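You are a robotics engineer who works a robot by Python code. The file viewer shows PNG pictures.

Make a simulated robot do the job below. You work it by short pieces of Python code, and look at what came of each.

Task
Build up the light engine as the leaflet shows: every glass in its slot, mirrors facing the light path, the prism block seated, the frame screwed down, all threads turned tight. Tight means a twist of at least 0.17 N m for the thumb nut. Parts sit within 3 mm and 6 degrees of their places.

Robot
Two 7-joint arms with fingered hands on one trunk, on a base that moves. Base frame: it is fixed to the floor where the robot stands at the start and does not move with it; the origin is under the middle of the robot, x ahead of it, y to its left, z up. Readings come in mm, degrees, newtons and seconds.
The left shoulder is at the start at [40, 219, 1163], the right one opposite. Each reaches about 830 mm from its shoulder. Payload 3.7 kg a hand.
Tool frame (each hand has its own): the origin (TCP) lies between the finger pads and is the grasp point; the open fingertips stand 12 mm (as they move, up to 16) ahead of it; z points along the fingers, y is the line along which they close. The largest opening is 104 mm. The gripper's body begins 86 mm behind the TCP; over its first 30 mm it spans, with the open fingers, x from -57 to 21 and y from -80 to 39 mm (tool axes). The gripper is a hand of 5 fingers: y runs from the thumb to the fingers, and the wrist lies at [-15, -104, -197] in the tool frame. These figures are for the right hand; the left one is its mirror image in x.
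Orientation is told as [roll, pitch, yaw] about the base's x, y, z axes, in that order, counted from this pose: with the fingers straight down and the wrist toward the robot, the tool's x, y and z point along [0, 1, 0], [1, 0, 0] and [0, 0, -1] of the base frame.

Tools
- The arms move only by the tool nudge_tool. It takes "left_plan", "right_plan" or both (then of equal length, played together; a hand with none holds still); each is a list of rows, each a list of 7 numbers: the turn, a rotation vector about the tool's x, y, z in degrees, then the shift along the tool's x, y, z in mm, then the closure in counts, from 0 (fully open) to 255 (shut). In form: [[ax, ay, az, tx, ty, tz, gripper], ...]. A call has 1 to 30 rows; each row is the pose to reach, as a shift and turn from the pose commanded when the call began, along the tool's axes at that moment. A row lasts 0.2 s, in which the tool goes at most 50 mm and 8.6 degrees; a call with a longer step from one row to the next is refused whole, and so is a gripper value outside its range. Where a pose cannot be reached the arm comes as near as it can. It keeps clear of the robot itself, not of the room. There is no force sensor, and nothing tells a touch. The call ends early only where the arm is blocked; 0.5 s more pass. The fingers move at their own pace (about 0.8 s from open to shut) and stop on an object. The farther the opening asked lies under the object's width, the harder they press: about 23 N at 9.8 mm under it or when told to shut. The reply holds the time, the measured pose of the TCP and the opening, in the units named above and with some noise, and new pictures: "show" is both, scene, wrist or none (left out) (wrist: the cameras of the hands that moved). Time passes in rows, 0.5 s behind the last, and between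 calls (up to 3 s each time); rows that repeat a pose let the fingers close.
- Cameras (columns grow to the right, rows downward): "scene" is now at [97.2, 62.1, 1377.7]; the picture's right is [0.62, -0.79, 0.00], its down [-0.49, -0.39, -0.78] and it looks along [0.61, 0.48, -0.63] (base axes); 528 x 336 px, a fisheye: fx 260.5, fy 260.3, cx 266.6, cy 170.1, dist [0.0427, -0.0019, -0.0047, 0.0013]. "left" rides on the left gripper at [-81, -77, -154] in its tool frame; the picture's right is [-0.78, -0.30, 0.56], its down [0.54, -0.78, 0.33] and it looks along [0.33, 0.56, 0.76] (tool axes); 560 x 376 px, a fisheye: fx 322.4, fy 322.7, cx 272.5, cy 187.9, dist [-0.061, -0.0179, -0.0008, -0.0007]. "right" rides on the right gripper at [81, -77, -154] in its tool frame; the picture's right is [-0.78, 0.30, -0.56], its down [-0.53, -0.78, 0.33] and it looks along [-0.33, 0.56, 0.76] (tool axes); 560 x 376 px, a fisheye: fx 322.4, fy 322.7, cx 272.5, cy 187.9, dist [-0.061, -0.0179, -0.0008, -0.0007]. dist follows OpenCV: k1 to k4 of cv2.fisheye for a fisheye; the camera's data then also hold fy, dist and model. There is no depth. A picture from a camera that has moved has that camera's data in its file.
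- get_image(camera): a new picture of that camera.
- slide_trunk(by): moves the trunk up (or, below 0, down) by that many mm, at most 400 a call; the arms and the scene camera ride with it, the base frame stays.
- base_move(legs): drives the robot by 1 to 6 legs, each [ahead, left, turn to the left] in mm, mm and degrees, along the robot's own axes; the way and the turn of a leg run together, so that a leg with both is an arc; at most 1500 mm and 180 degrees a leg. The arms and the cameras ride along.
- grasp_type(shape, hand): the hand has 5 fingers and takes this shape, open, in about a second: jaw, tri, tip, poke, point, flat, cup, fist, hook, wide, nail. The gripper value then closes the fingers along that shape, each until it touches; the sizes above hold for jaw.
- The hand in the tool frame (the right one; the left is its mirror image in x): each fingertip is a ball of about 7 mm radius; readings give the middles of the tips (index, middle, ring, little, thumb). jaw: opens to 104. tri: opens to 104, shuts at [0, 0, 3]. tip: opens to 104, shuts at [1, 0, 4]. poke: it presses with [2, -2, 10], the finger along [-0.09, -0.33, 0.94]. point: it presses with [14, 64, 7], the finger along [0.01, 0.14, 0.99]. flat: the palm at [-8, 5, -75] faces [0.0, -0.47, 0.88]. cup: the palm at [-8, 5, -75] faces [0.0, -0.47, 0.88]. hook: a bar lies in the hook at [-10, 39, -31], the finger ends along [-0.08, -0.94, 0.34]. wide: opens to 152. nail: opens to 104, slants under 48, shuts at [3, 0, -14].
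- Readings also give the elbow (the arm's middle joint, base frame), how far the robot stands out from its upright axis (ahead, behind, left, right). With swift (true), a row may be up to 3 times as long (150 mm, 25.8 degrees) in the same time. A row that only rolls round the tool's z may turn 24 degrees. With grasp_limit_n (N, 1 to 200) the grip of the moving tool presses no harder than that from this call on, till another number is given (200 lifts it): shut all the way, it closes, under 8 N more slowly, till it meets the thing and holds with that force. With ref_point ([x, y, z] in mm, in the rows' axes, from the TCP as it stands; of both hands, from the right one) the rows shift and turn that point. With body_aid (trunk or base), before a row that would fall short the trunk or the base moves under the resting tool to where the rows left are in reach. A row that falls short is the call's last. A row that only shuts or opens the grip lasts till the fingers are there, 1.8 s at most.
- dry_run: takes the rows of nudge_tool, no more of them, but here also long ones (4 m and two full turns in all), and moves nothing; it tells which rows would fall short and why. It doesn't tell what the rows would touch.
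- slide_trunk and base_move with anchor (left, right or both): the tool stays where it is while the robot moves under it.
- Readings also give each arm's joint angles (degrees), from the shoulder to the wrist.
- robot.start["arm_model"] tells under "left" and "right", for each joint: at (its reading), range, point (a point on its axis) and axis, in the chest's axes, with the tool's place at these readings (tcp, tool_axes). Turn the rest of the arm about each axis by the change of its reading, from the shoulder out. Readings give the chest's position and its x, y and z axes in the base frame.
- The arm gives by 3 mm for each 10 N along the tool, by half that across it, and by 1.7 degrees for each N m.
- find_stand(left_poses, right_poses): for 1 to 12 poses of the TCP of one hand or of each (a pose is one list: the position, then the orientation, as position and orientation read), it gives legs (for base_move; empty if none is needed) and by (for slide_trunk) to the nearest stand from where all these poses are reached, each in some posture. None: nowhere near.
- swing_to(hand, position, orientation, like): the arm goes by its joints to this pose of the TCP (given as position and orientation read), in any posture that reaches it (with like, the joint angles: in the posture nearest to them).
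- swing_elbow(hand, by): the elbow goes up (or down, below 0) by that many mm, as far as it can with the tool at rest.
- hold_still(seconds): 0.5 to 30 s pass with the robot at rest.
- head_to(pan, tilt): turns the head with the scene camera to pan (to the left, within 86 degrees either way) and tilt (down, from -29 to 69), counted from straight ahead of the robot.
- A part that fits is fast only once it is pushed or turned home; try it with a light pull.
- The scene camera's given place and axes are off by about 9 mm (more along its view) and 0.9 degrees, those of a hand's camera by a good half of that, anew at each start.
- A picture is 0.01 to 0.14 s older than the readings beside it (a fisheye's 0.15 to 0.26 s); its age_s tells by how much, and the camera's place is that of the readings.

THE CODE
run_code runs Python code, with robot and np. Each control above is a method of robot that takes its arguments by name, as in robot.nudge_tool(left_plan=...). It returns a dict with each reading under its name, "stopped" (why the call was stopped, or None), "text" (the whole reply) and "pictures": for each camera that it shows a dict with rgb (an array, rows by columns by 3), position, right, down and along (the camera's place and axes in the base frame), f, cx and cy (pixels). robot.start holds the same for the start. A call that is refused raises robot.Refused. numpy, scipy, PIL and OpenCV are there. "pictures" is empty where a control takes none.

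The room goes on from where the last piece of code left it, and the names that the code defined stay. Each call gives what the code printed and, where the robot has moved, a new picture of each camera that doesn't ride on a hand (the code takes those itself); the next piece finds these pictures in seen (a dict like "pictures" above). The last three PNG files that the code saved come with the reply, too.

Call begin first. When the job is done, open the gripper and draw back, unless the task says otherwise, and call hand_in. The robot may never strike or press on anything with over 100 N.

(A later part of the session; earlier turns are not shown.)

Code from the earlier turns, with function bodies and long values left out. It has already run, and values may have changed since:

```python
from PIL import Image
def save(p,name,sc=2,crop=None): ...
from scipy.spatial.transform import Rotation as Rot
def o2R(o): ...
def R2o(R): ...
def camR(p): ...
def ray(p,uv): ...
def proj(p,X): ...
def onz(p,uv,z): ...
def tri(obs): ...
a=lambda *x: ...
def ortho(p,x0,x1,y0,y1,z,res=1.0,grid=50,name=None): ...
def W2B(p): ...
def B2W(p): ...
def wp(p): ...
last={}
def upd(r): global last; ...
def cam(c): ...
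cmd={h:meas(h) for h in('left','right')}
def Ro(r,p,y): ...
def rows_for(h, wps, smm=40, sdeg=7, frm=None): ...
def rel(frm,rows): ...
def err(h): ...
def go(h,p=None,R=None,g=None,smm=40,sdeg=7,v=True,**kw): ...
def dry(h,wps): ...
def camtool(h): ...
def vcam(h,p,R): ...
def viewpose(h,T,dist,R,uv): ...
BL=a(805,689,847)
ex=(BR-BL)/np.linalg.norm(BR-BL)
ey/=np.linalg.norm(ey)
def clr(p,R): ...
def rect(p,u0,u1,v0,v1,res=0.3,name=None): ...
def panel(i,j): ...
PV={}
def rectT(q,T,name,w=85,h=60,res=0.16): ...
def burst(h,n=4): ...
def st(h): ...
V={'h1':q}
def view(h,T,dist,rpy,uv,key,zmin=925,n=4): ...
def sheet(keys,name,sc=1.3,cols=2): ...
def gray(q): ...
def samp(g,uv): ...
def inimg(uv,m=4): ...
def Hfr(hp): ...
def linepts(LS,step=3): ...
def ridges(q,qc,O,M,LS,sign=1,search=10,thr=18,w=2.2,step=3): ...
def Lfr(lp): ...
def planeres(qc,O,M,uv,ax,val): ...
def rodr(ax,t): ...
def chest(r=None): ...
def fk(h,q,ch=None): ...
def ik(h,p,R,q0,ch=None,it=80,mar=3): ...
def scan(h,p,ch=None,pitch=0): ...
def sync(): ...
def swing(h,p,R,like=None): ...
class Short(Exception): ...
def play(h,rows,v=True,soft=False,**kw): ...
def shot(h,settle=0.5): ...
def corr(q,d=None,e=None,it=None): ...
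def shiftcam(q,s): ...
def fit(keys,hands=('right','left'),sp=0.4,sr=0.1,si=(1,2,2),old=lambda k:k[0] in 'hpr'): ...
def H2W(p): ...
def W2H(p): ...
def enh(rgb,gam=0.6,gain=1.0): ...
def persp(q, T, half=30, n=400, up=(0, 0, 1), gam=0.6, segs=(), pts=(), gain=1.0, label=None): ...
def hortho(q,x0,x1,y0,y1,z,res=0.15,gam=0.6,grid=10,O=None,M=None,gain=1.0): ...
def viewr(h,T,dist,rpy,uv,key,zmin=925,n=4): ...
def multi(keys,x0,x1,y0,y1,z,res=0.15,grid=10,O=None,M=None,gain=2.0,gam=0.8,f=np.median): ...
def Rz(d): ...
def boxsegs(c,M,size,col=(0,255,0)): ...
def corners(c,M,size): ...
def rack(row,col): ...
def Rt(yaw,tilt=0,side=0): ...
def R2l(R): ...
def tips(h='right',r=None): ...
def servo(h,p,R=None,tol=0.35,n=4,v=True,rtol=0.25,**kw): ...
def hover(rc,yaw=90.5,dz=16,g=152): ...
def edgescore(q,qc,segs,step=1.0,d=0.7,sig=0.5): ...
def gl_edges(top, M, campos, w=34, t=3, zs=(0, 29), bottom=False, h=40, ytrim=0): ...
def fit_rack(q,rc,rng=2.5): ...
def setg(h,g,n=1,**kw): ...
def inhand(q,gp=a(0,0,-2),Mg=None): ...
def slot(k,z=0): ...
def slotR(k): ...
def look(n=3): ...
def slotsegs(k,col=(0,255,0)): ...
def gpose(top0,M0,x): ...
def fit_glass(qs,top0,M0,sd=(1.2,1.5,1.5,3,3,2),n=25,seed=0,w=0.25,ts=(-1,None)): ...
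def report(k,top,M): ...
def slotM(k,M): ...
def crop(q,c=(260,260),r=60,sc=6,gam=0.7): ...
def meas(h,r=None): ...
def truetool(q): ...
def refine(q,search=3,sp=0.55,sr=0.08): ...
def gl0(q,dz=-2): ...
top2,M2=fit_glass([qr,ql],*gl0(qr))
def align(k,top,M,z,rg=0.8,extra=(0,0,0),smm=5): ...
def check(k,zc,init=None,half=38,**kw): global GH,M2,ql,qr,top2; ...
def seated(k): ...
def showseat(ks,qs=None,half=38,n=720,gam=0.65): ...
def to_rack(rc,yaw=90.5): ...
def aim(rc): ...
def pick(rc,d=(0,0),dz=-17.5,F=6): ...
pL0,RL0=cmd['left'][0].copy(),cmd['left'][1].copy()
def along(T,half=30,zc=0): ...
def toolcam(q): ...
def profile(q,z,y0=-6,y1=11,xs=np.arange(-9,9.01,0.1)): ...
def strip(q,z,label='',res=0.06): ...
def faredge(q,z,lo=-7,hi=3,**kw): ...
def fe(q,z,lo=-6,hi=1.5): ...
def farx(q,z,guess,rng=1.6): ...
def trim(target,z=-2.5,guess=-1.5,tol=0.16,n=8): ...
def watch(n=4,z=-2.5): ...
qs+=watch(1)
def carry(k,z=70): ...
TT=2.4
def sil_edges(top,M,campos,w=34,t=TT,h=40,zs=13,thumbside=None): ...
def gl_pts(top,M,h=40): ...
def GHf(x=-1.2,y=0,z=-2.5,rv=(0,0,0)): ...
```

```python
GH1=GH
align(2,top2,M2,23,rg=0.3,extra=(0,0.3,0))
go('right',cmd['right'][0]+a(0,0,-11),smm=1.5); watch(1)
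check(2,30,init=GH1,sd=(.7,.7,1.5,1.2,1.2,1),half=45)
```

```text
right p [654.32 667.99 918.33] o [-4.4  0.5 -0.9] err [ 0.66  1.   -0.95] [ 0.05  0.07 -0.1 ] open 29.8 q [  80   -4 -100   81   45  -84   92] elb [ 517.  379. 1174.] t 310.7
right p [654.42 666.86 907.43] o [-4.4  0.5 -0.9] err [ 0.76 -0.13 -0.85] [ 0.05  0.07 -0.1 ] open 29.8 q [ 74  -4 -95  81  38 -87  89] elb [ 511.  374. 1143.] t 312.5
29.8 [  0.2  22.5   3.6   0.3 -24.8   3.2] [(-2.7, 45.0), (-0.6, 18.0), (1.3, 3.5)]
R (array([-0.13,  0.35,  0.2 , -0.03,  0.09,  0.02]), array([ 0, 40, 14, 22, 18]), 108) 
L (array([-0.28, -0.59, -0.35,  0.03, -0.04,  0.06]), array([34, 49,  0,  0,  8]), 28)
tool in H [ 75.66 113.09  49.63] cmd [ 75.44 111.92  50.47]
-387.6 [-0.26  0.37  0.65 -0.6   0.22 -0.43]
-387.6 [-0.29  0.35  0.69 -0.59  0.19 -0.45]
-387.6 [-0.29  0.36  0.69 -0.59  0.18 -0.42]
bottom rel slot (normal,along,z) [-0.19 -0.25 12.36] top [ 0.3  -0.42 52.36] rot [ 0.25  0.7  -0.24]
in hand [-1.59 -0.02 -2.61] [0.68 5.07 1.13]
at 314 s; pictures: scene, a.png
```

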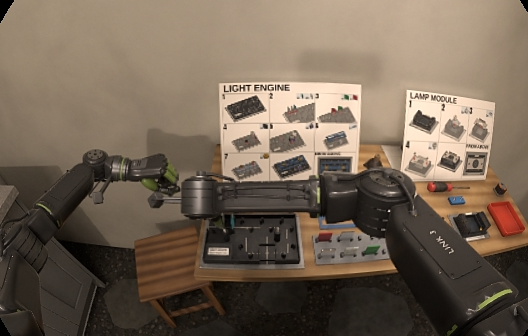

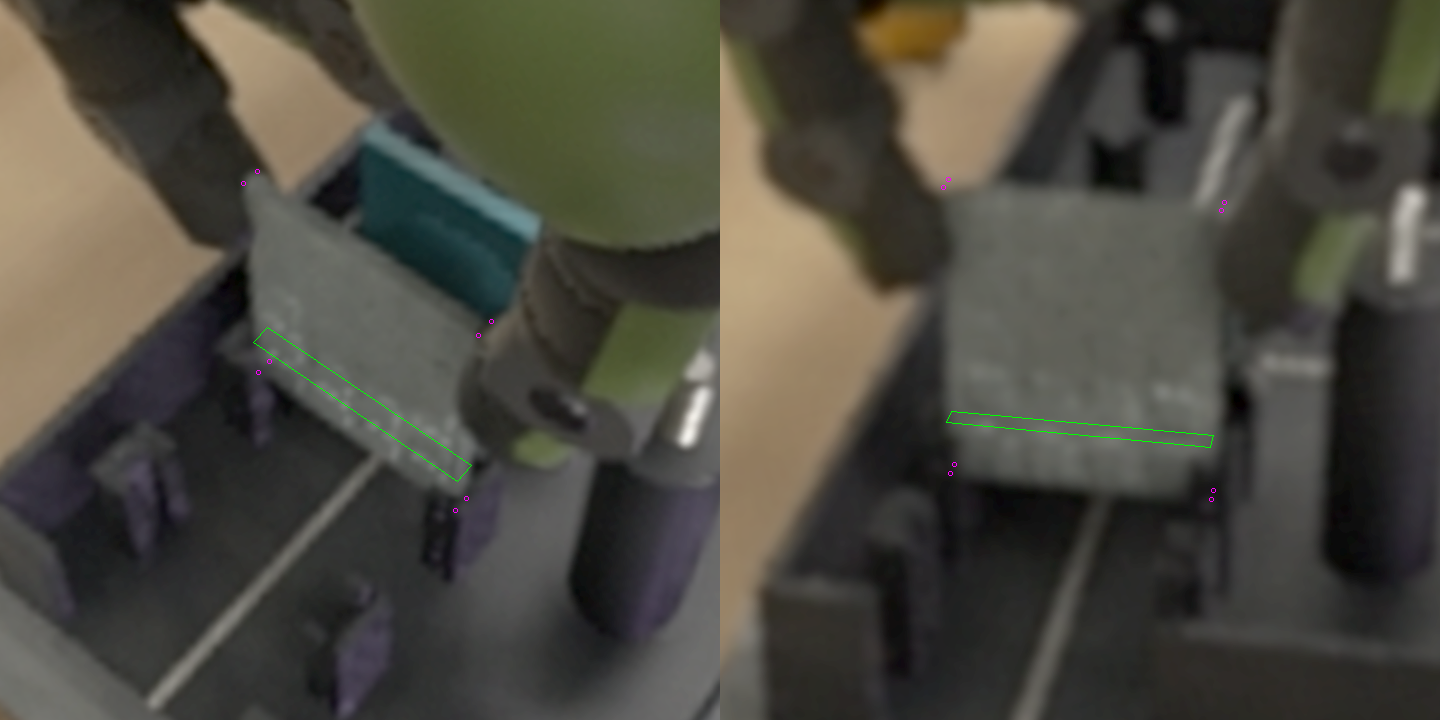

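```python
for i in range(4):
    go('right',cmd['right'][0]+a(0,0.1,-3),smm=1.5,v=False); qq=watch(1)[0]
    if abs(qq['ft'][4][0])>1.6 or last['right_opening']<27.5: print('deflect'); break
check(2,25,init=GH1,sd=(.7,.7,1.5,1.2,1.2,1),half=45)
```

```text
29.8 [  0.2  22.5   3.6   0.3 -24.8   3.2] [(-7.1, 3.4), (-2.7, 52.4), (-0.6, 20.5), (1.0, 5.5)]
29.8 [  0.2  22.5   3.6   0.3 -22.2   3.9] [(-4.1, 6.5), (-2.7, 55.8), (-0.5, 20.3), (1.0, 4.1), (1.8, 4.3)]
29.8 [  0.2  22.5   3.6   0.3 -22.2   3.9] [(-4.6, 4.5), (-2.7, 56.8), (-0.5, 15.5), (1.1, 4.6)]
29.8 [  0.2  22.5   3.6   0.3 -22.2   3.9] [(-7.0, 4.2), (-4.3, 5.3), (-2.6, 58.1), (-0.4, 16.7), (1.8, 6.6)]
R (array([-1.07, -0.52, -0.22,  0.12,  0.05,  0.03]), array([ 0, 37, 12, 24, 15]), 110) 
L (array([-0.33, -0.62, -0.33,  0.02, -0.03,  0.06]), array([34, 44,  0,  0,  8]), 33)
tool in H [ 76.38 113.41  37.43] cmd [ 75.44 112.32  38.47]
-303.9 [-0.38  0.19  1.3   2.44 -0.92  0.43]
-303.9 [-0.38  0.21  1.29  2.2  -0.92  0.3 ]
-300.9 [-0.52 -0.15  1.56 -1.87 -0.9  -2.07]
bottom rel slot (normal,along,z) [-0.2   1.36  0.85] top [-0.53 -0.96 40.78] rot [ 3.32 -0.49  0.62]
in hand [-1.16 -1.29 -3.26] [3.77 3.95 1.85]
at 320 s; pictures: scene, a.png
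```

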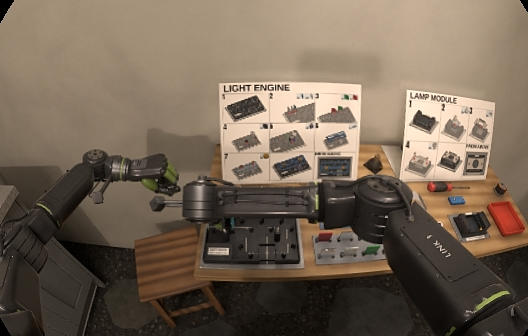

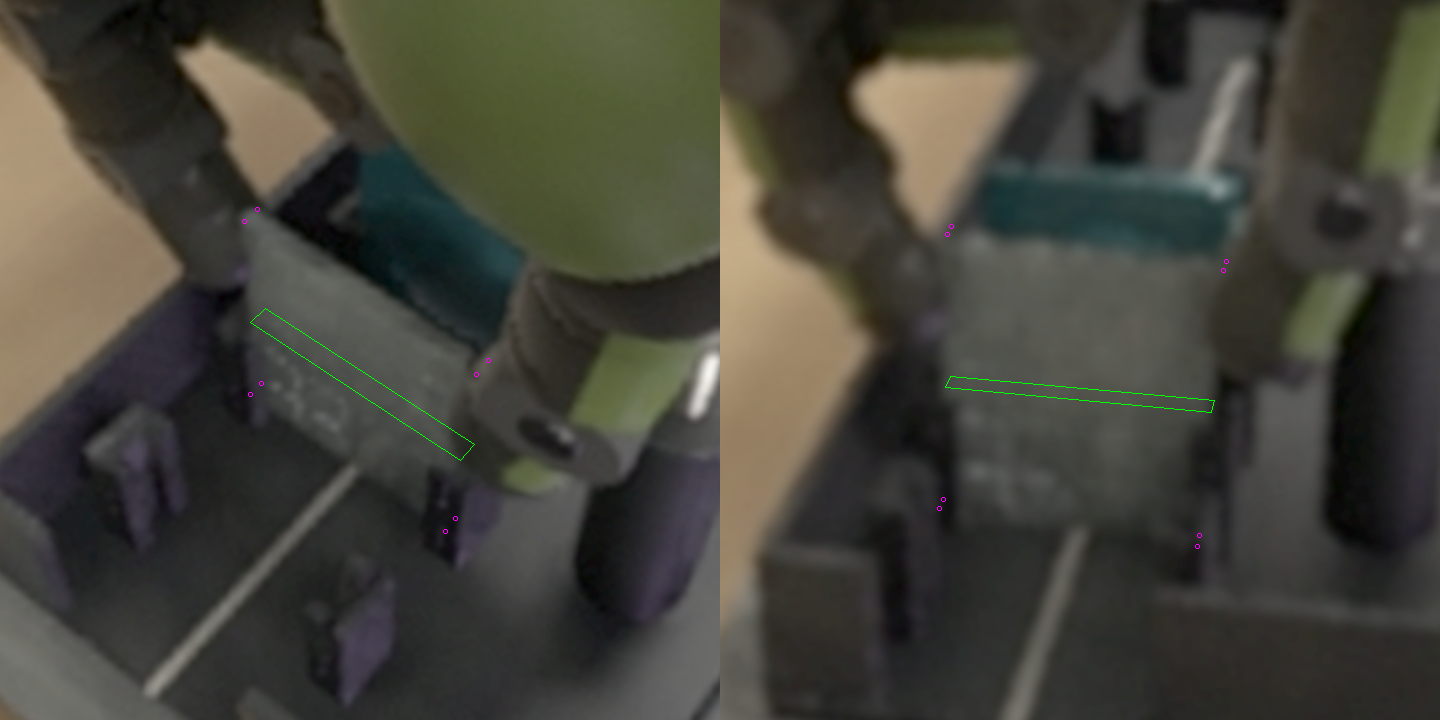

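```python
def release(k,down=0.8,g=161):
    go('right',cmd['right'][0]+a(0,0,-down),smm=1.5,v=False)
    setg('right',g,1)
    go('right',cmd['right'][0]+a(0,0,22),smm=4,v=False)
    go('right',cmd['right'][0]+a(0,0,40),slotR(k),smm=10,v=False)
    return showseat([k])
qs=release(2)
```

```text
open 36.2 [-0.1 26.2  4.1] [  0.7 -26.4   2.3] [ 0.82  0.37 -0.95]
R (array([-0.02, -0.26, -0.17,  0.08,  0.07,  0.02]), array([ 0, 31, 13, 18, 23]), 102) 
L (array([-0.3 , -0.64, -0.35,  0.03, -0.04,  0.06]), array([34, 45,  0,  0, 11]), 29)
at 326 s; pictures: scene, a.png
```

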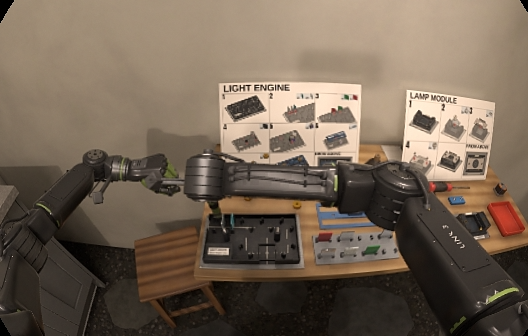

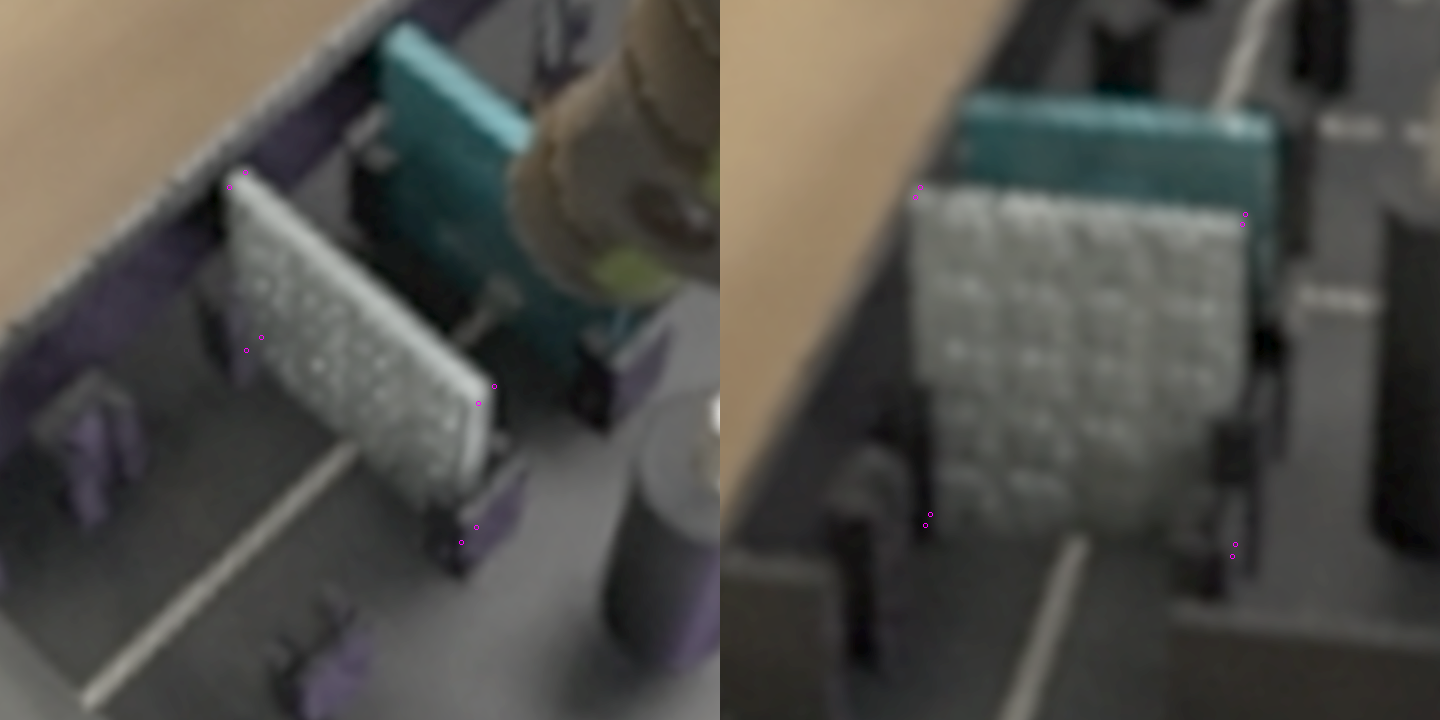

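```python
def approach(rc,yaw=90.5,dx=0.0):
    p=cmd['right'][0]; go('right',a(p[0],p[1],max(p[2],985)),v=False,smm=20)
    R=Ro(0,0,yaw); T=rack(*rc)+a(dx,0,0)+R@a(0.7,0,0)
    go('right',a(600,470,1000),Ro(0,0,45),g=152,v=False)
    go('right',T+a(0,0,70),R,v=False); go('right',T+a(0,0,16),smm=12)
    q=burst('right',4); print(fe(q,14.5,-7,4)); sheet([strip(q,14.5),np.array(Image.fromarray(persp(q,rack(*rc),45,800,gam=0.9)))[:800]][:1],'a.png',1,1)
    sheet([persp(q,rack(*rc),45,600,gam=0.9)],'b.png',1,1)
    return q
q=approach((0,1))
```

```text
right p [565.4  352.25 909.13] o [ 0.1  0.  90.3] err [ 0.6   0.06 -1.87] [-0.   0.1 -0.2] open 40.2 q [ 67  62 -84 105 108 -56 -60] elb [ 359.   63. 1171.] t 332.5
[(-4.7, 6.6), (-3.1, 79.8), (-1.0, 12.6), (0.4, 21.0), (2.5, 11.8), (3.7, 11.5)]
at 333 s; pictures: scene, a.png, b.png
```

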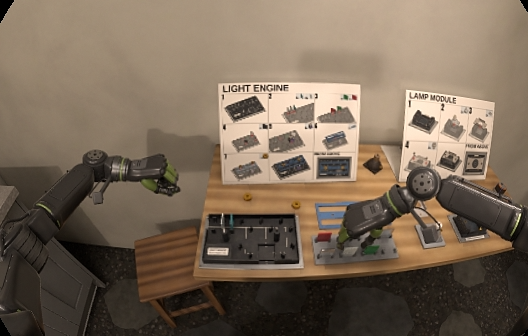

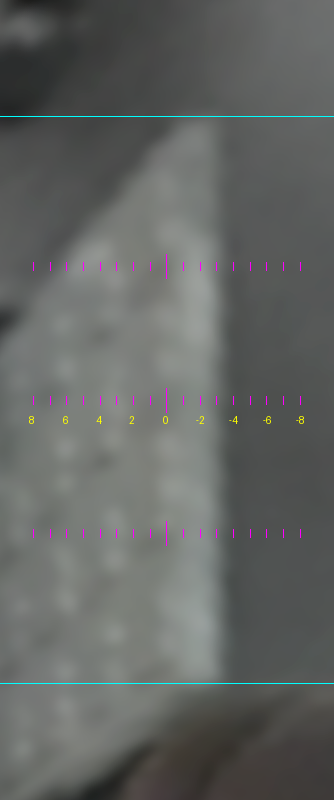

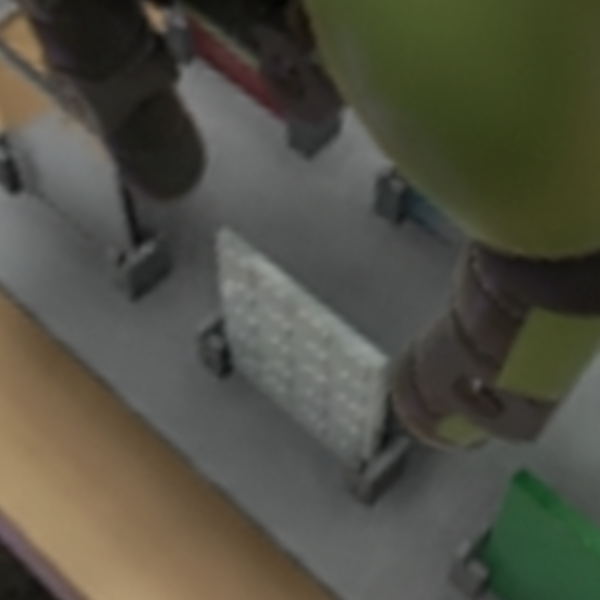

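```python
T=panel(0,1); u=(T-BL)@ex; v=(T-BL)@ey
im=np.array(rect(PV[0,1],u-35,u+65,v-15,v+62,0.09)).astype(float)
bg=im[400:430,20:60].mean((0,1)); im=im/bg*bg.mean()
m=im.mean(2,keepdims=True); sat=np.clip(m+(im-m)*4,0,255).astype(np.uint8)
save(sat,'a.png',1)
def satimg(x,k=3):
    x=x.astype(float); m=x.mean(2,keepdims=True); return np.clip(m+(x-m)*k,0,255).astype(np.uint8)
save(np.hstack([satimg(V['r2']['rgb']),satimg(V['k4']['rgb'])]),'b.png',1.4)
```

```text
at 333 s; pictures: a.png, b.png
```

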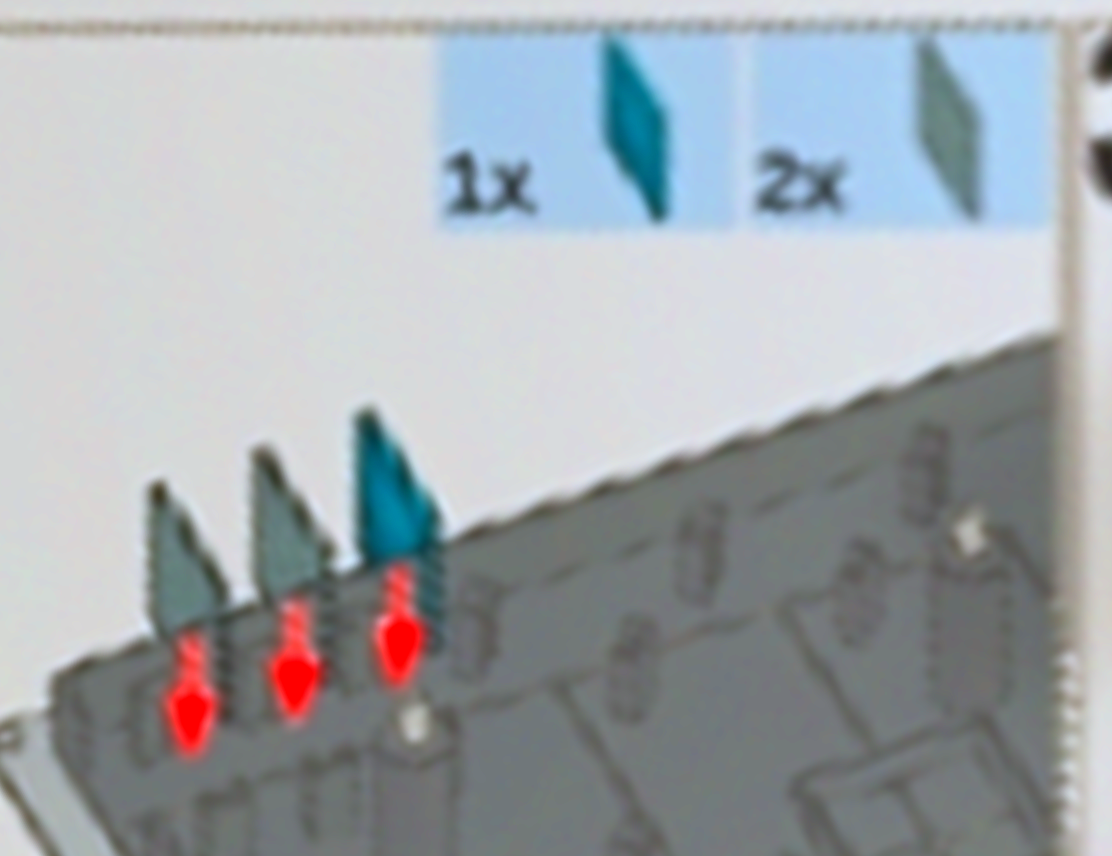

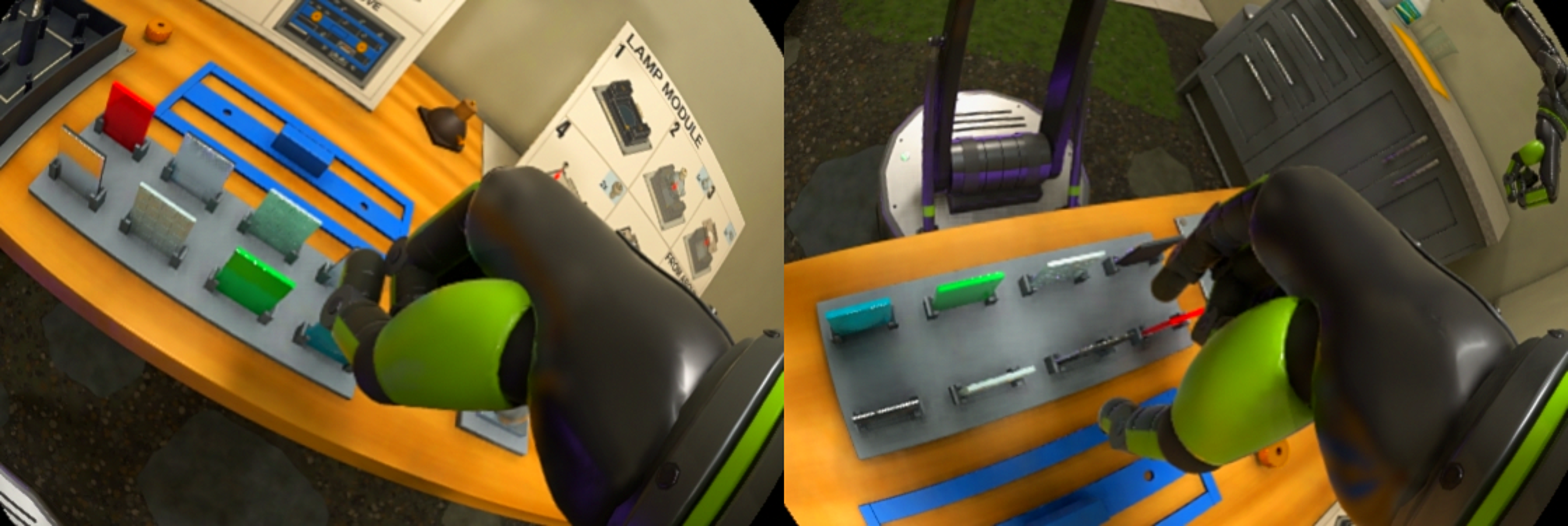

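```python
rng=np.random.default_rng(1)
def trim(target=-2.3,z=-2.5,guess=-2.3,tol=0.3,n=10,**kw):
    for i in range(n):
        q=burst('right',3); x=farx(q,z,guess,**kw); print('far',x,end='; ')
        if abs(x-target)<=tol+1e-6: return q
        d=np.clip(x-target,-1,1)*0.6; guess=x-d
        go('right',cmd['right'][0]+cmd['right'][1]@a(d,0.35*(-1)**i,0),v=False)
    raise Short('no trim')
def grab(F=2):
    setg('right',255,1,grasp_limit_n=F); qs=watch(1)
    if last['right_opening']<28: setg('right',156,1); raise Short('slip')
    qs+=watch(2)
    if last['right_opening']<28: setg('right',156,1); raise Short('slip')
    return qs
def lift():
    go('right',cmd['right'][0]+a(0,0,14),smm=2,v=False); qs=watch(1); upd(robot.hold_still(seconds=2)); qs+=watch(1); return qs
go('right',cmd['right'][0]+a(0.5,0,-17),smm=4)
q1=trim(); sheet([strip(q1,-2.5)],'a.png',1,1)
```

```text
right p [565.36 351.44 892.83] o [ 0.1  0.  90.3] err [ 0.06 -0.75 -1.17] [-0.   0.1 -0.2] open 40.2 q [ 65  62 -84 103 107 -54 -61] elb [ 361.   67. 1164.] t 334.4
far -2.4;
at 335 s; pictures: scene, a.png
```

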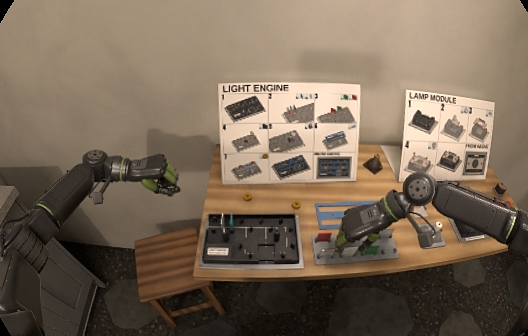

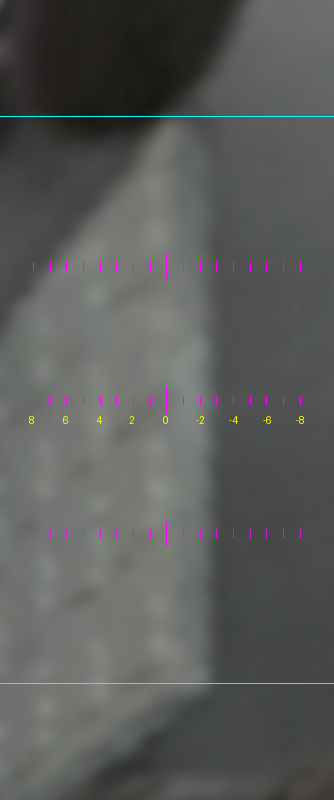

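```python
qs=grab(); qs+=lift()
sheet([strip(x,-2.5) for x in [qs[0],qs[2],qs[-1]]],'a.png',1,3)
```

```text
open 30.0 [ 0.  21.9  3.8] [ -0.9 -23.6   2.8] [ 0.06 -0.75 -0.87]
29.7 [  0.   21.9   3.8  -0.9 -23.6   2.8] [(-2.7, 57.6), (-0.2, 9.1), (1.0, 19.9), (3.5, 7.8)]
29.7 [  0.   21.9   3.8  -0.9 -23.6   2.8] [(-4.2, 4.2), (-2.7, 59.9), (-0.2, 7.3), (1.0, 18.8), (3.4, 9.2)]
29.7 [  0.   21.9   3.8  -0.9 -23.6   2.8] [(-4.4, 3.0), (-2.7, 60.2), (-0.4, 7.6), (0.9, 18.3), (3.5, 7.6)]
29.7 [  0.   21.9   3.8  -0.9 -23.6   2.8] [(-4.1, 4.5), (-2.7, 44.1), (-0.3, 14.0), (1.0, 19.0), (3.4, 8.7)]
29.7 [  0.   21.9   3.8  -0.9 -23.6   2.8] [(-4.2, 3.1), (-2.7, 45.9), (-0.3, 12.7), (1.0, 19.0), (3.4, 9.4)]
at 342 s; pictures: scene, a.png
```

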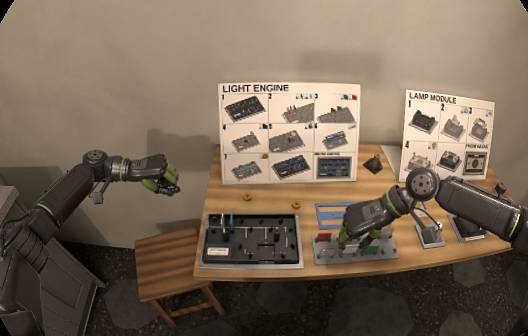

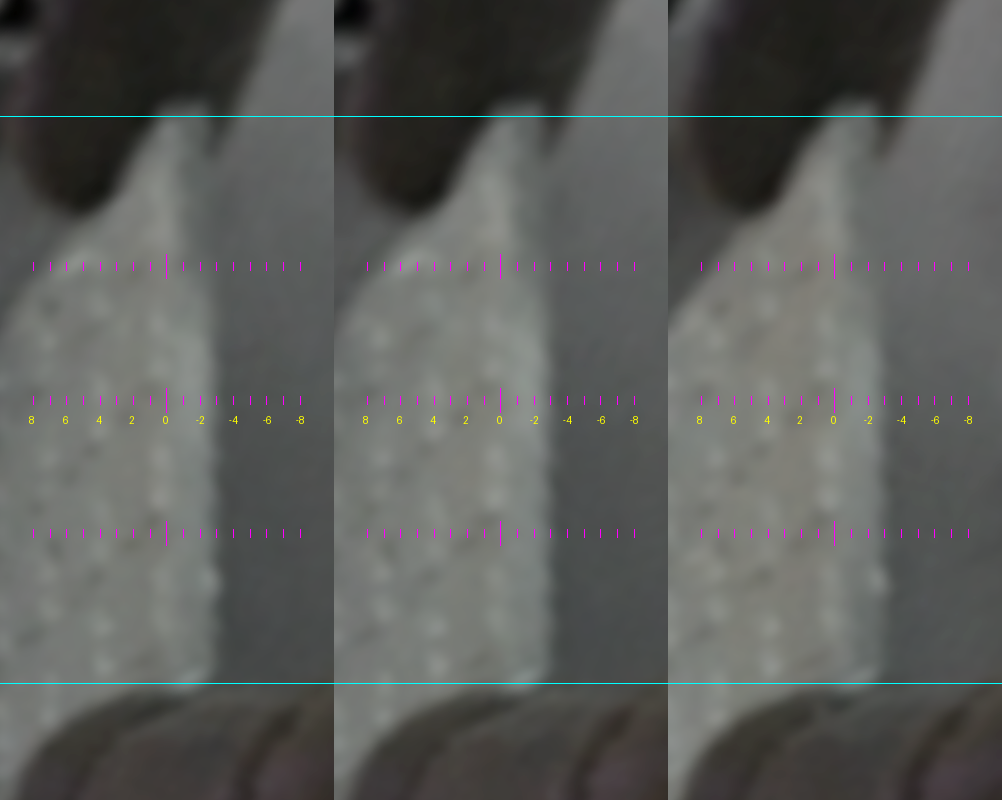

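```python
carry(1)
check(1,42,init=GHf(),sd=(1.2,1.2,1.5,2,2.5,1.5),half=42)
```

```text
29.7 [  0.   21.9   3.8  -0.4 -22.2   2.5] [(-5.1, 21.3), (-2.7, 54.7), (-0.8, 12.6), (0.9, 15.9), (3.5, 13.3)]
29.7 [  0.   21.9   3.8  -0.4 -22.2   2.5] [(-2.5, 60.6), (-0.7, 9.2)]
right p [654.61 690.5  926.83] o [-0.1  0.2  0.6] err [ 0.56 -0.57 -0.99] [-0.1   0.2   0.08] open 29.7 q [ 74  -5 -91  81  37 -85  88] elb [ 510.  380. 1144.] t 350.5
R (array([-0.61, -0.47,  0.98,  0.02,  0.01, -0.05]), array([ 0, 42, 11, 22, 17]), 104) 
L (array([-0.31, -0.55, -0.2 ,  0.04, -0.02,  0.09]), array([33, 19,  0,  0, 11]), 32)
tool in H [ 76.54 136.81  68.64] cmd [ 76.05 136.    70.  ]
-367.6 [ 0.38 -0.12  0.32 -0.71  0.19  1.21]
-367.6 [ 0.38 -0.12  0.32 -0.71  0.17  1.2 ]
-367.6 [ 0.38 -0.12  0.32 -0.72  0.18  1.2 ]
bottom rel slot (normal,along,z) [ 0.75  0.03 31.46] top [ 0.84  0.64 71.46] rot [-0.86  0.13  1.41]
in hand [-1.65  0.13 -2.82] [-0.71  0.19  1.21]
at 352 s; pictures: scene, a.png
```

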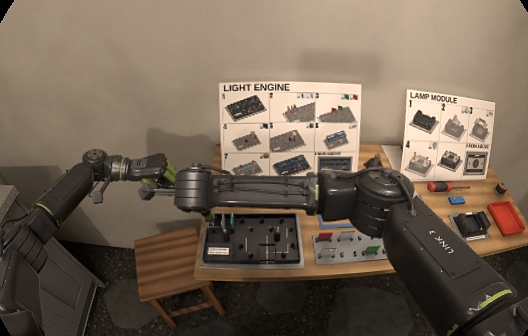

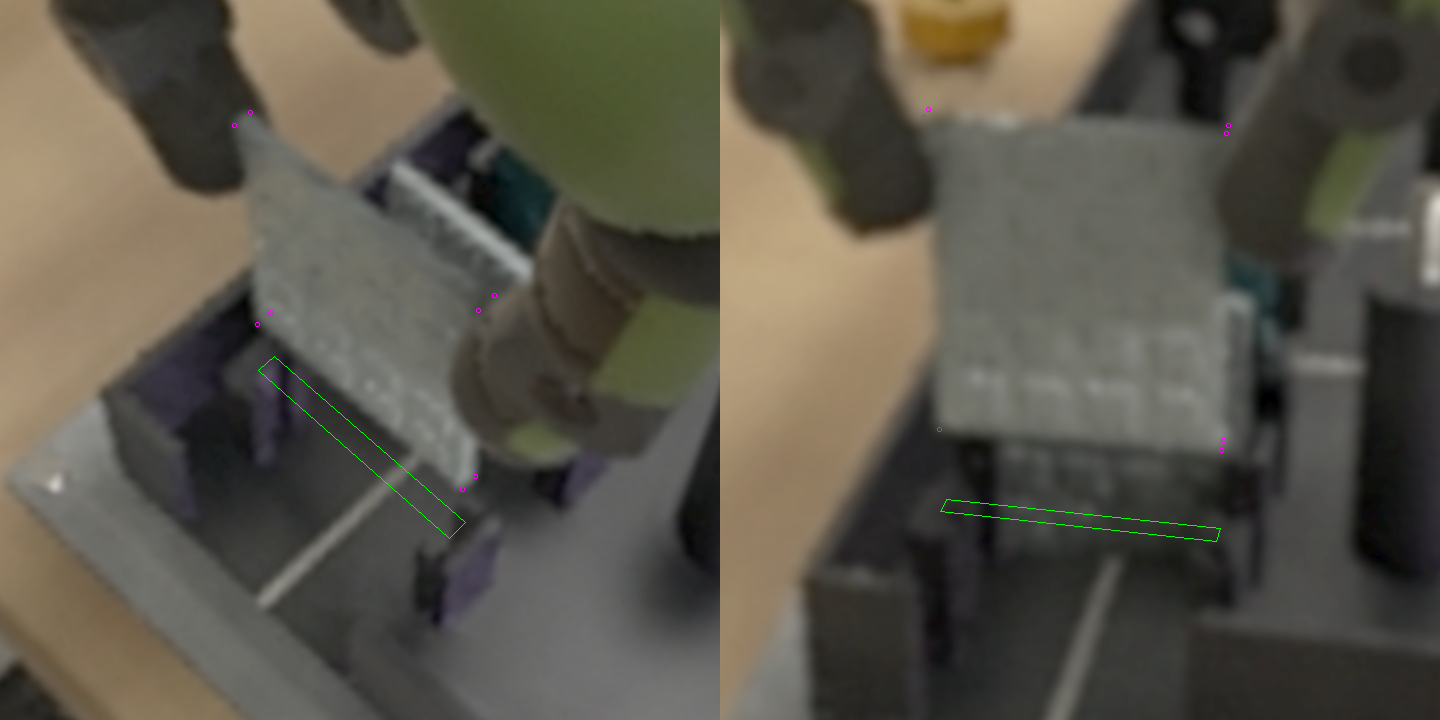

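```python
def offs(k):
    Ms=slotM(k,M2); return (top2-M2[:,2]*40-slot(k))@Ms
def enter(k,rg=0.8):
    global GH1
    GH1=GH; align(k,top2,M2,23.5,rg=rg)
    for i in range(3):
        check(k,35,init=GH1,sd=(.7,.7,1,1.2,1.2,1)); o=offs(k)
        if abs(o[0])<0.6 and abs(o[1])<0.7: break
        align(k,top2,M2,23.5,rg=0.3,extra=(o[0]*.25,o[1]*.25,0))
    else: raise Short('not centred')
    go('right',cmd['right'][0]+a(0,0,-(o[2]-13)),smm=1.5); watch(1)
    check(k,30,init=GH1,sd=(.7,.7,1.5,1.2,1.2,1),half=42)
enter(1)
```

```text
right p [653.64 693.01 919.33] o [-0.2 -0.6 -0.4] err [ 0.08  1.12 -0.52] [-0.1   0.09  0.2 ] open 29.7 q [ 73  -5 -92  80  35 -85  89] elb [ 505.  384. 1140.] t 352.4
R (array([ 0.6 , -0.13,  0.81,  0.06,  0.11,  0.01]), array([ 0, 42, 10, 23, 16]), 108) 
L (array([-0.3 , -0.54, -0.35,  0.03, -0.04,  0.07]), array([35, 39,  0,  0, 11]), 30)
tool in H [ 76.1  138.01  61.06] cmd [ 75.57 136.83  62.03]
-389.2 [-0.11 -0.12  0.13  0.39 -0.15  0.18]
-389.2 [-0.11 -0.12  0.13  0.4  -0.16  0.16]
-389.2 [-0.12 -0.12  0.14  0.39 -0.16  0.18]
bottom rel slot (normal,along,z) [-0.43  0.12 24.01] top [-0.54 -0.15 64.01] rot [ 0.37 -0.16  0.51]
in hand [-1.49 -0.13 -2.95] [-0.32  0.05  1.39]
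right p [652.83 693.05 907.33] o [-0.2 -0.6 -0.4] err [-0.73  1.16 -1.51] [-0.1   0.09  0.2 ] open 29.7 q [ 72  -5 -93  79  34 -84  90] elb [ 504.  386. 1133.] t 355.3
29.7 [  0.   21.9   3.8  -0.4 -22.2   2.5] [(-7.5, 8.3), (-4.5, 6.3), (-2.8, 60.7), (-1.2, 3.5), (-0.3, 3.3), (1.0, 3.4)]
R (array([0.39, 0.36, 0.48, 0.02, 0.05, 0.01]), array([ 0, 44, 10, 22, 17]), 120) 
L (array([-0.31, -0.57, -0.39,  0.03, -0.04,  0.07]), array([33, 43,  0,  1,  8]), 29)
tool in H [ 76.55 138.13  50.2 ] cmd [ 75.57 136.83  51.02]
-390.1 [-0.33 -0.02  0.55 -1.56 -0.33 -0.24]
-390.1 [-0.33 -0.01  0.55 -1.52 -0.36 -0.28]
-390.1 [-0.31  0.01  0.53 -1.47 -0.33 -0.18]
bottom rel slot (normal,along,z) [-0.67  0.   13.58] top [-0.93  1.09 53.57] rot [-1.57 -0.37  0.08]
in hand [-1.2   0.65 -3.35] [-2.27 -0.15  0.98]
at 357 s; pictures: scene, a.png
```

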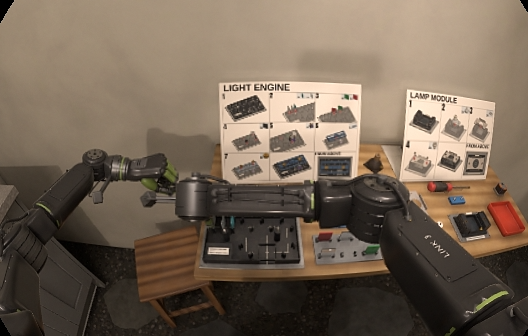

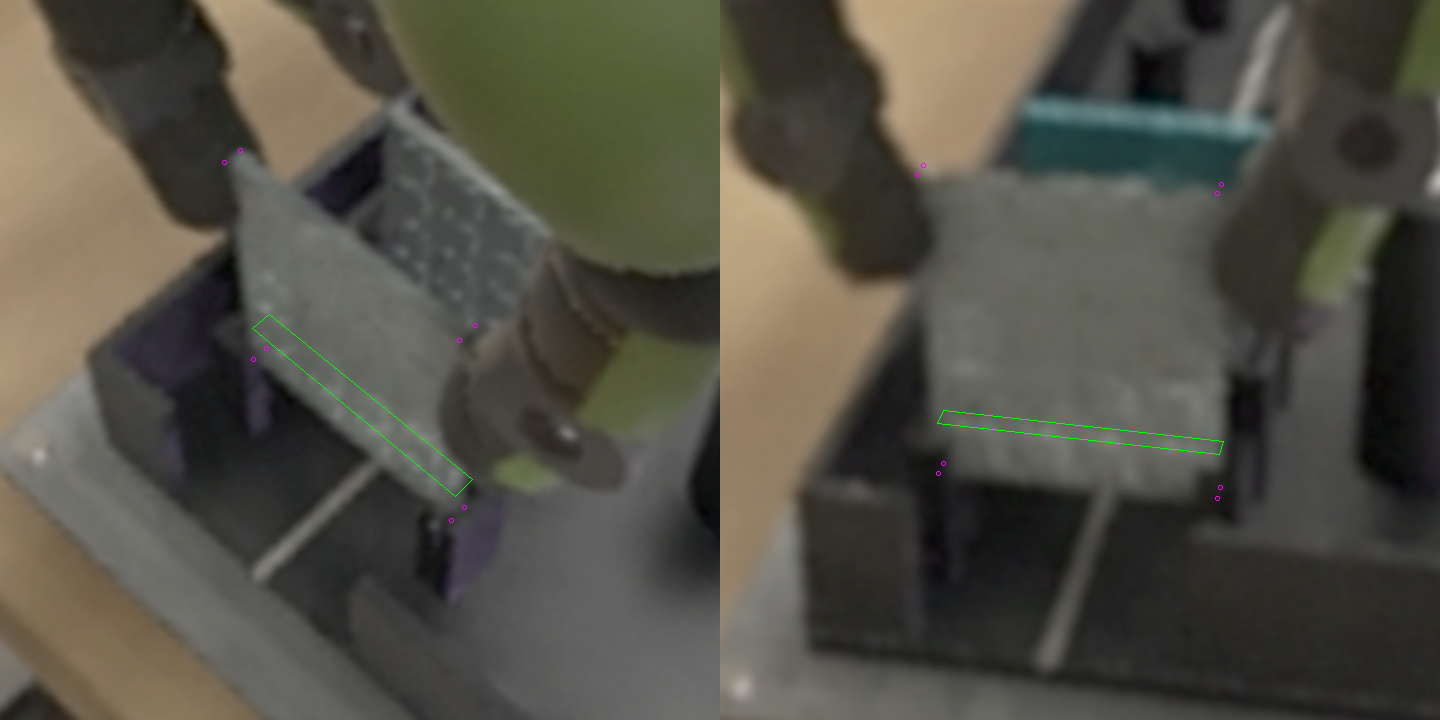

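```python
def finish(k,d=(0,0),dz=12.6):
    go('right',cmd['right'][0]+a(d[0],d[1],-dz),smm=1.5); watch(1)
    return release(k)
qs=finish(1,(-0.2,-0.5))
```

```text
right p [652.93 691.92 895.93] o [-0.2 -0.6 -0.4] err [-0.43  0.52 -0.31] [-0.1   0.09  0.2 ] open 29.7 q [ 70  -6 -94  78  33 -83  90] elb [ 504.  386. 1127.] t 359.0
29.7 [  0.   21.9   3.8  -0.4 -22.2   2.5] [(-6.7, 6.6), (-5.6, 8.7), (-4.4, 6.1), (-2.9, 68.4), (1.5, 6.3)]
open 37.1 [-0.2 26.9  4.7] [ -0.3 -26.8   2.9] [-0.43  0.52  0.09]
R (array([-0.81, -1.01,  0.17,  0.13,  0.05,  0.06]), array([ 0, 30, 11, 23, 21]), 98) 
L (array([-0.3 , -0.5 , -0.41,  0.03, -0.04,  0.06]), array([33, 35,  0,  0, 11]), 27)
at 365 s; pictures: scene, a.png
```

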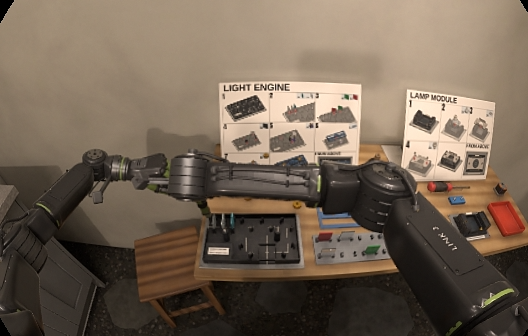

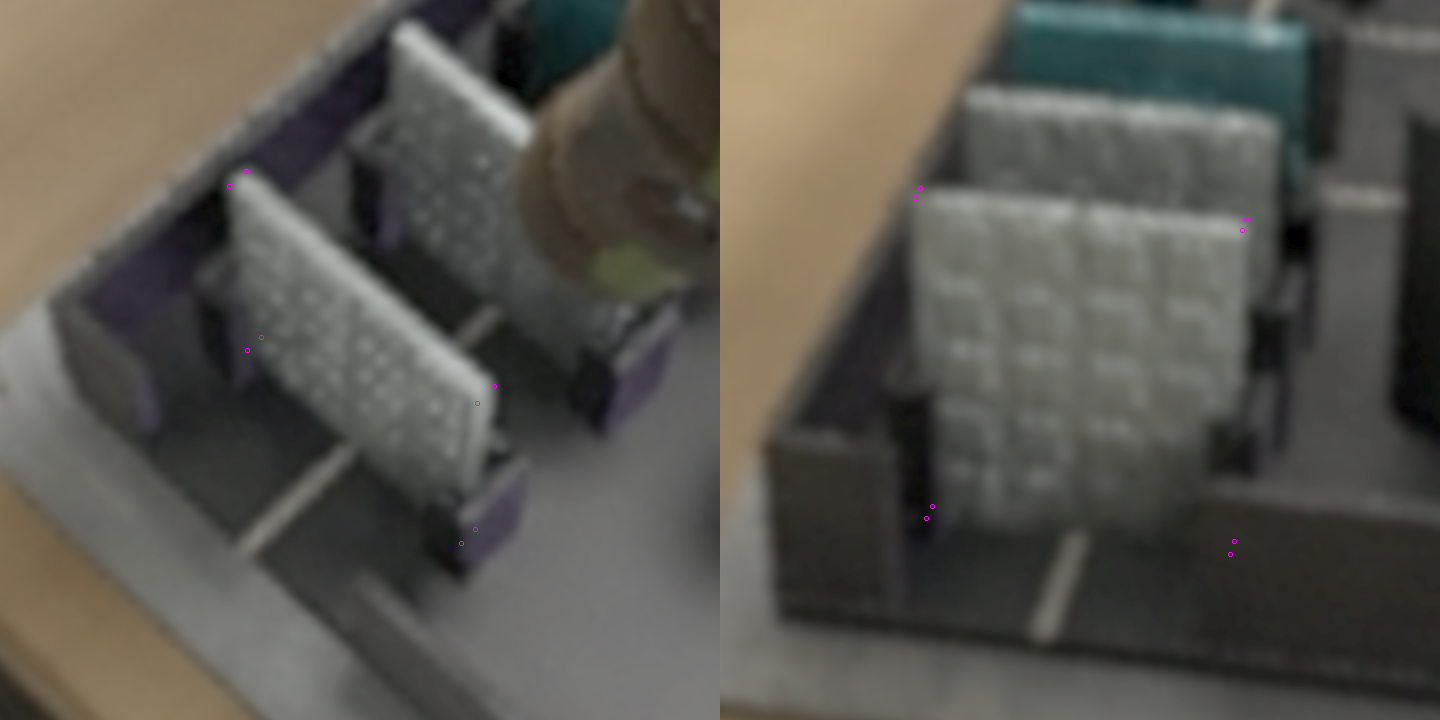

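```python
q=approach((0,2))
def observe(k,yaw=-68,tilt=24,dist=275,zc=35):
    R=Rt(yaw,tilt); p=viewpose('left',slot(k,zc),dist,R,(385,170)); print(p,ray(vcam('left',p,R),a(385,170)))
    t=dry('left',[(p,R)]); assert 'every row' in t,t
    assert p[2]>935
    go('left',p,R)
observe('green',dist=285)
go('right',cmd['right'][0]+a(0.3,0,-17),smm=4)
q1=burst('right',3); print(fe(q1,-2.5,-7,3)); sheet([strip(q1,-2.5)],'a.png',1,1)
```

```text
right p [565.   294.1  910.13] o [ 0.   0.  90.5] err [-0.3  -0.09 -0.87] [0. 0. 0.] open 39.1 q [ 64  68 -81 101 113 -60 -71] elb [ 330.   49. 1179.] t 372.1
[(-2.8, 38.7), (-0.2, 17.8)]
[691.99 668.21 959.25] [ 0.31 -0.72 -0.62]
left p [694.61 667.78 959.48] o [  0.1 -24.4 -68. ] err [ 2.61 -0.43  0.24] [-0.34 -0.23  0.04] open 95.9 q [ 62  50 -75  91 120 -35 -57] elb [ 400. 1008. 1137.] t 374.2
right p [564.44 294.4  892.63] o [ 0.   0.  90.5] err [-1.16  0.21 -1.37] [0. 0. 0.] open 39.1 q [ 64  67 -84  99 114 -58 -72] elb [ 335.   52. 1173.] t 375.7
[(-2.9, 51.7), (-0.4, 20.9), (2.5, 4.9)]
at 376 s; pictures: scene, b.png, a.png
```

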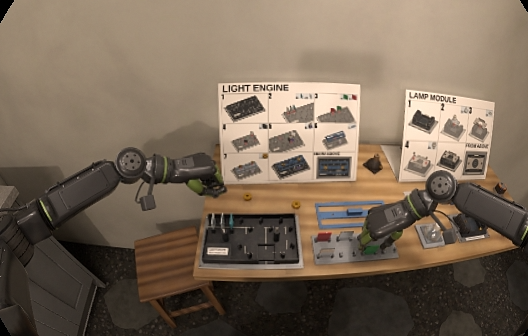

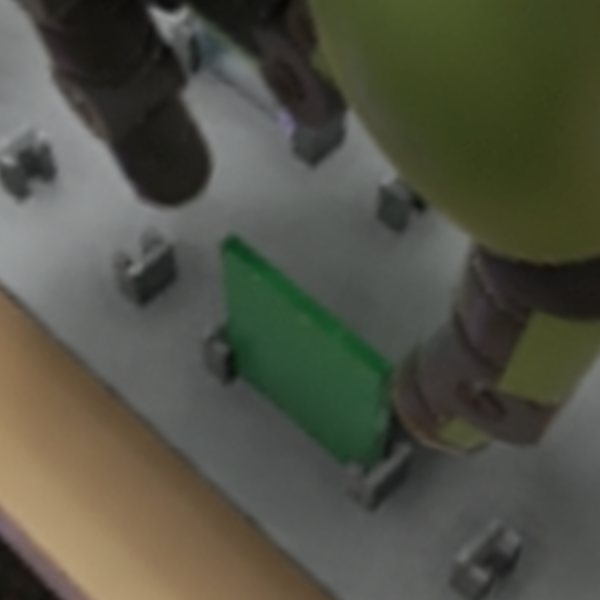

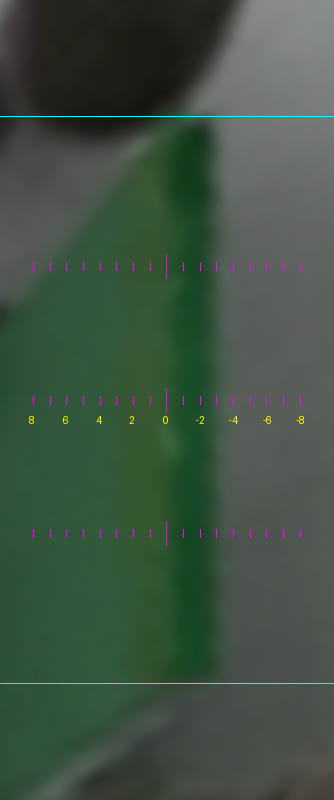

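```python
q1=trim(-2.35,guess=-2.9,tol=0.35)
qs=grab(); qs+=lift()
x=[farx(q,-2.5,-2.4) for q in qs]; print(x); assert abs(x[-1]-x[-2])<0.25 and last['right_opening']>28
carry('green')
check('green',42,init=GHf(-1.5),sd=(1.2,1.2,1.5,2,2.5,1.5),half=42)
```

```text
far -2.8; far -2.8; far -1.8; far -1.8; far -1.8; far -2.4; open 28.6 [-0.7 20.5  4. ] [  0.5 -24.1   3.3] [-0.13 -1.46 -0.37]
28.6 [ -0.7  20.5   4.    0.5 -24.1   3.3] [(-2.8, 53.6), (-0.2, 20.6), (2.3, 4.5)]
28.6 [ -0.7  20.5   4.    0.5 -24.1   3.3] [(-2.8, 55.0), (-0.3, 23.3), (2.3, 4.4)]
28.6 [ -0.7  20.5   4.    0.5 -24.1   3.3] [(-2.8, 53.6), (-0.3, 22.4), (2.5, 3.8)]
28.6 [ -0.7  20.5   4.    0.5 -24.1   3.3] [(-7.8, 3.1), (-2.8, 73.9), (-0.2, 24.9), (3.7, 3.4)]
28.6 [ -0.7  20.5   4.    0.5 -24.1   3.3] [(-2.8, 67.2), (-0.2, 24.0)]
[-2.8, -2.8, -2.8, -2.8, -2.8]
28.6 [ -0.7  20.5   4.    0.5 -24.1   3.3] [(-6.3, 15.4), (-2.8, 68.6), (-0.0, 4.3)]
28.6 [ -0.7  20.5   4.    0.5 -24.1   3.3] [(-2.8, 104.2), (0.1, 7.2), (1.2, 3.2), (3.0, 3.5), (3.9, 3.6)]
right p [655.72 556.08 927.93] o [-0.2  0.1 45.6] err [0.43 1.   0.11] [-0.21 -0.07  0.08] open 28.6 q [ 74  29 -89 101  55 -53  33] elb [ 483.  198. 1152.] t 396.3
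R (array([-0.31, -0.16, -0.2 ,  0.05, -0.02,  0.05]), array([46, 65, 35, 46, 35]), 82) 
L (array([-0.38, -1.01,  0.73, -0.07, -0.03, -0.01]), array([41, 52, 26, 45, 30]), 80)
tool in H [76.5   0.73 69.28] cmd [76.05  0.   70.  ]
-348.2 [ 0.01 -1.54 -0.55  1.7   0.77  1.08]
-348.2 [-0.   -1.54 -0.53  1.76  0.78  1.11]
-348.2 [ 0.01 -1.54 -0.58  1.67  0.77  1.04]
bottom rel slot (normal,along,z) [ 1.08 -0.14 31.24] top [ 1.58 -1.29 71.22] rot [1.67 0.7  1.13]
in hand [-1.78 -2.13 -1.94] [1.7  0.77 1.08]
at 397 s; pictures: scene, a.png
```

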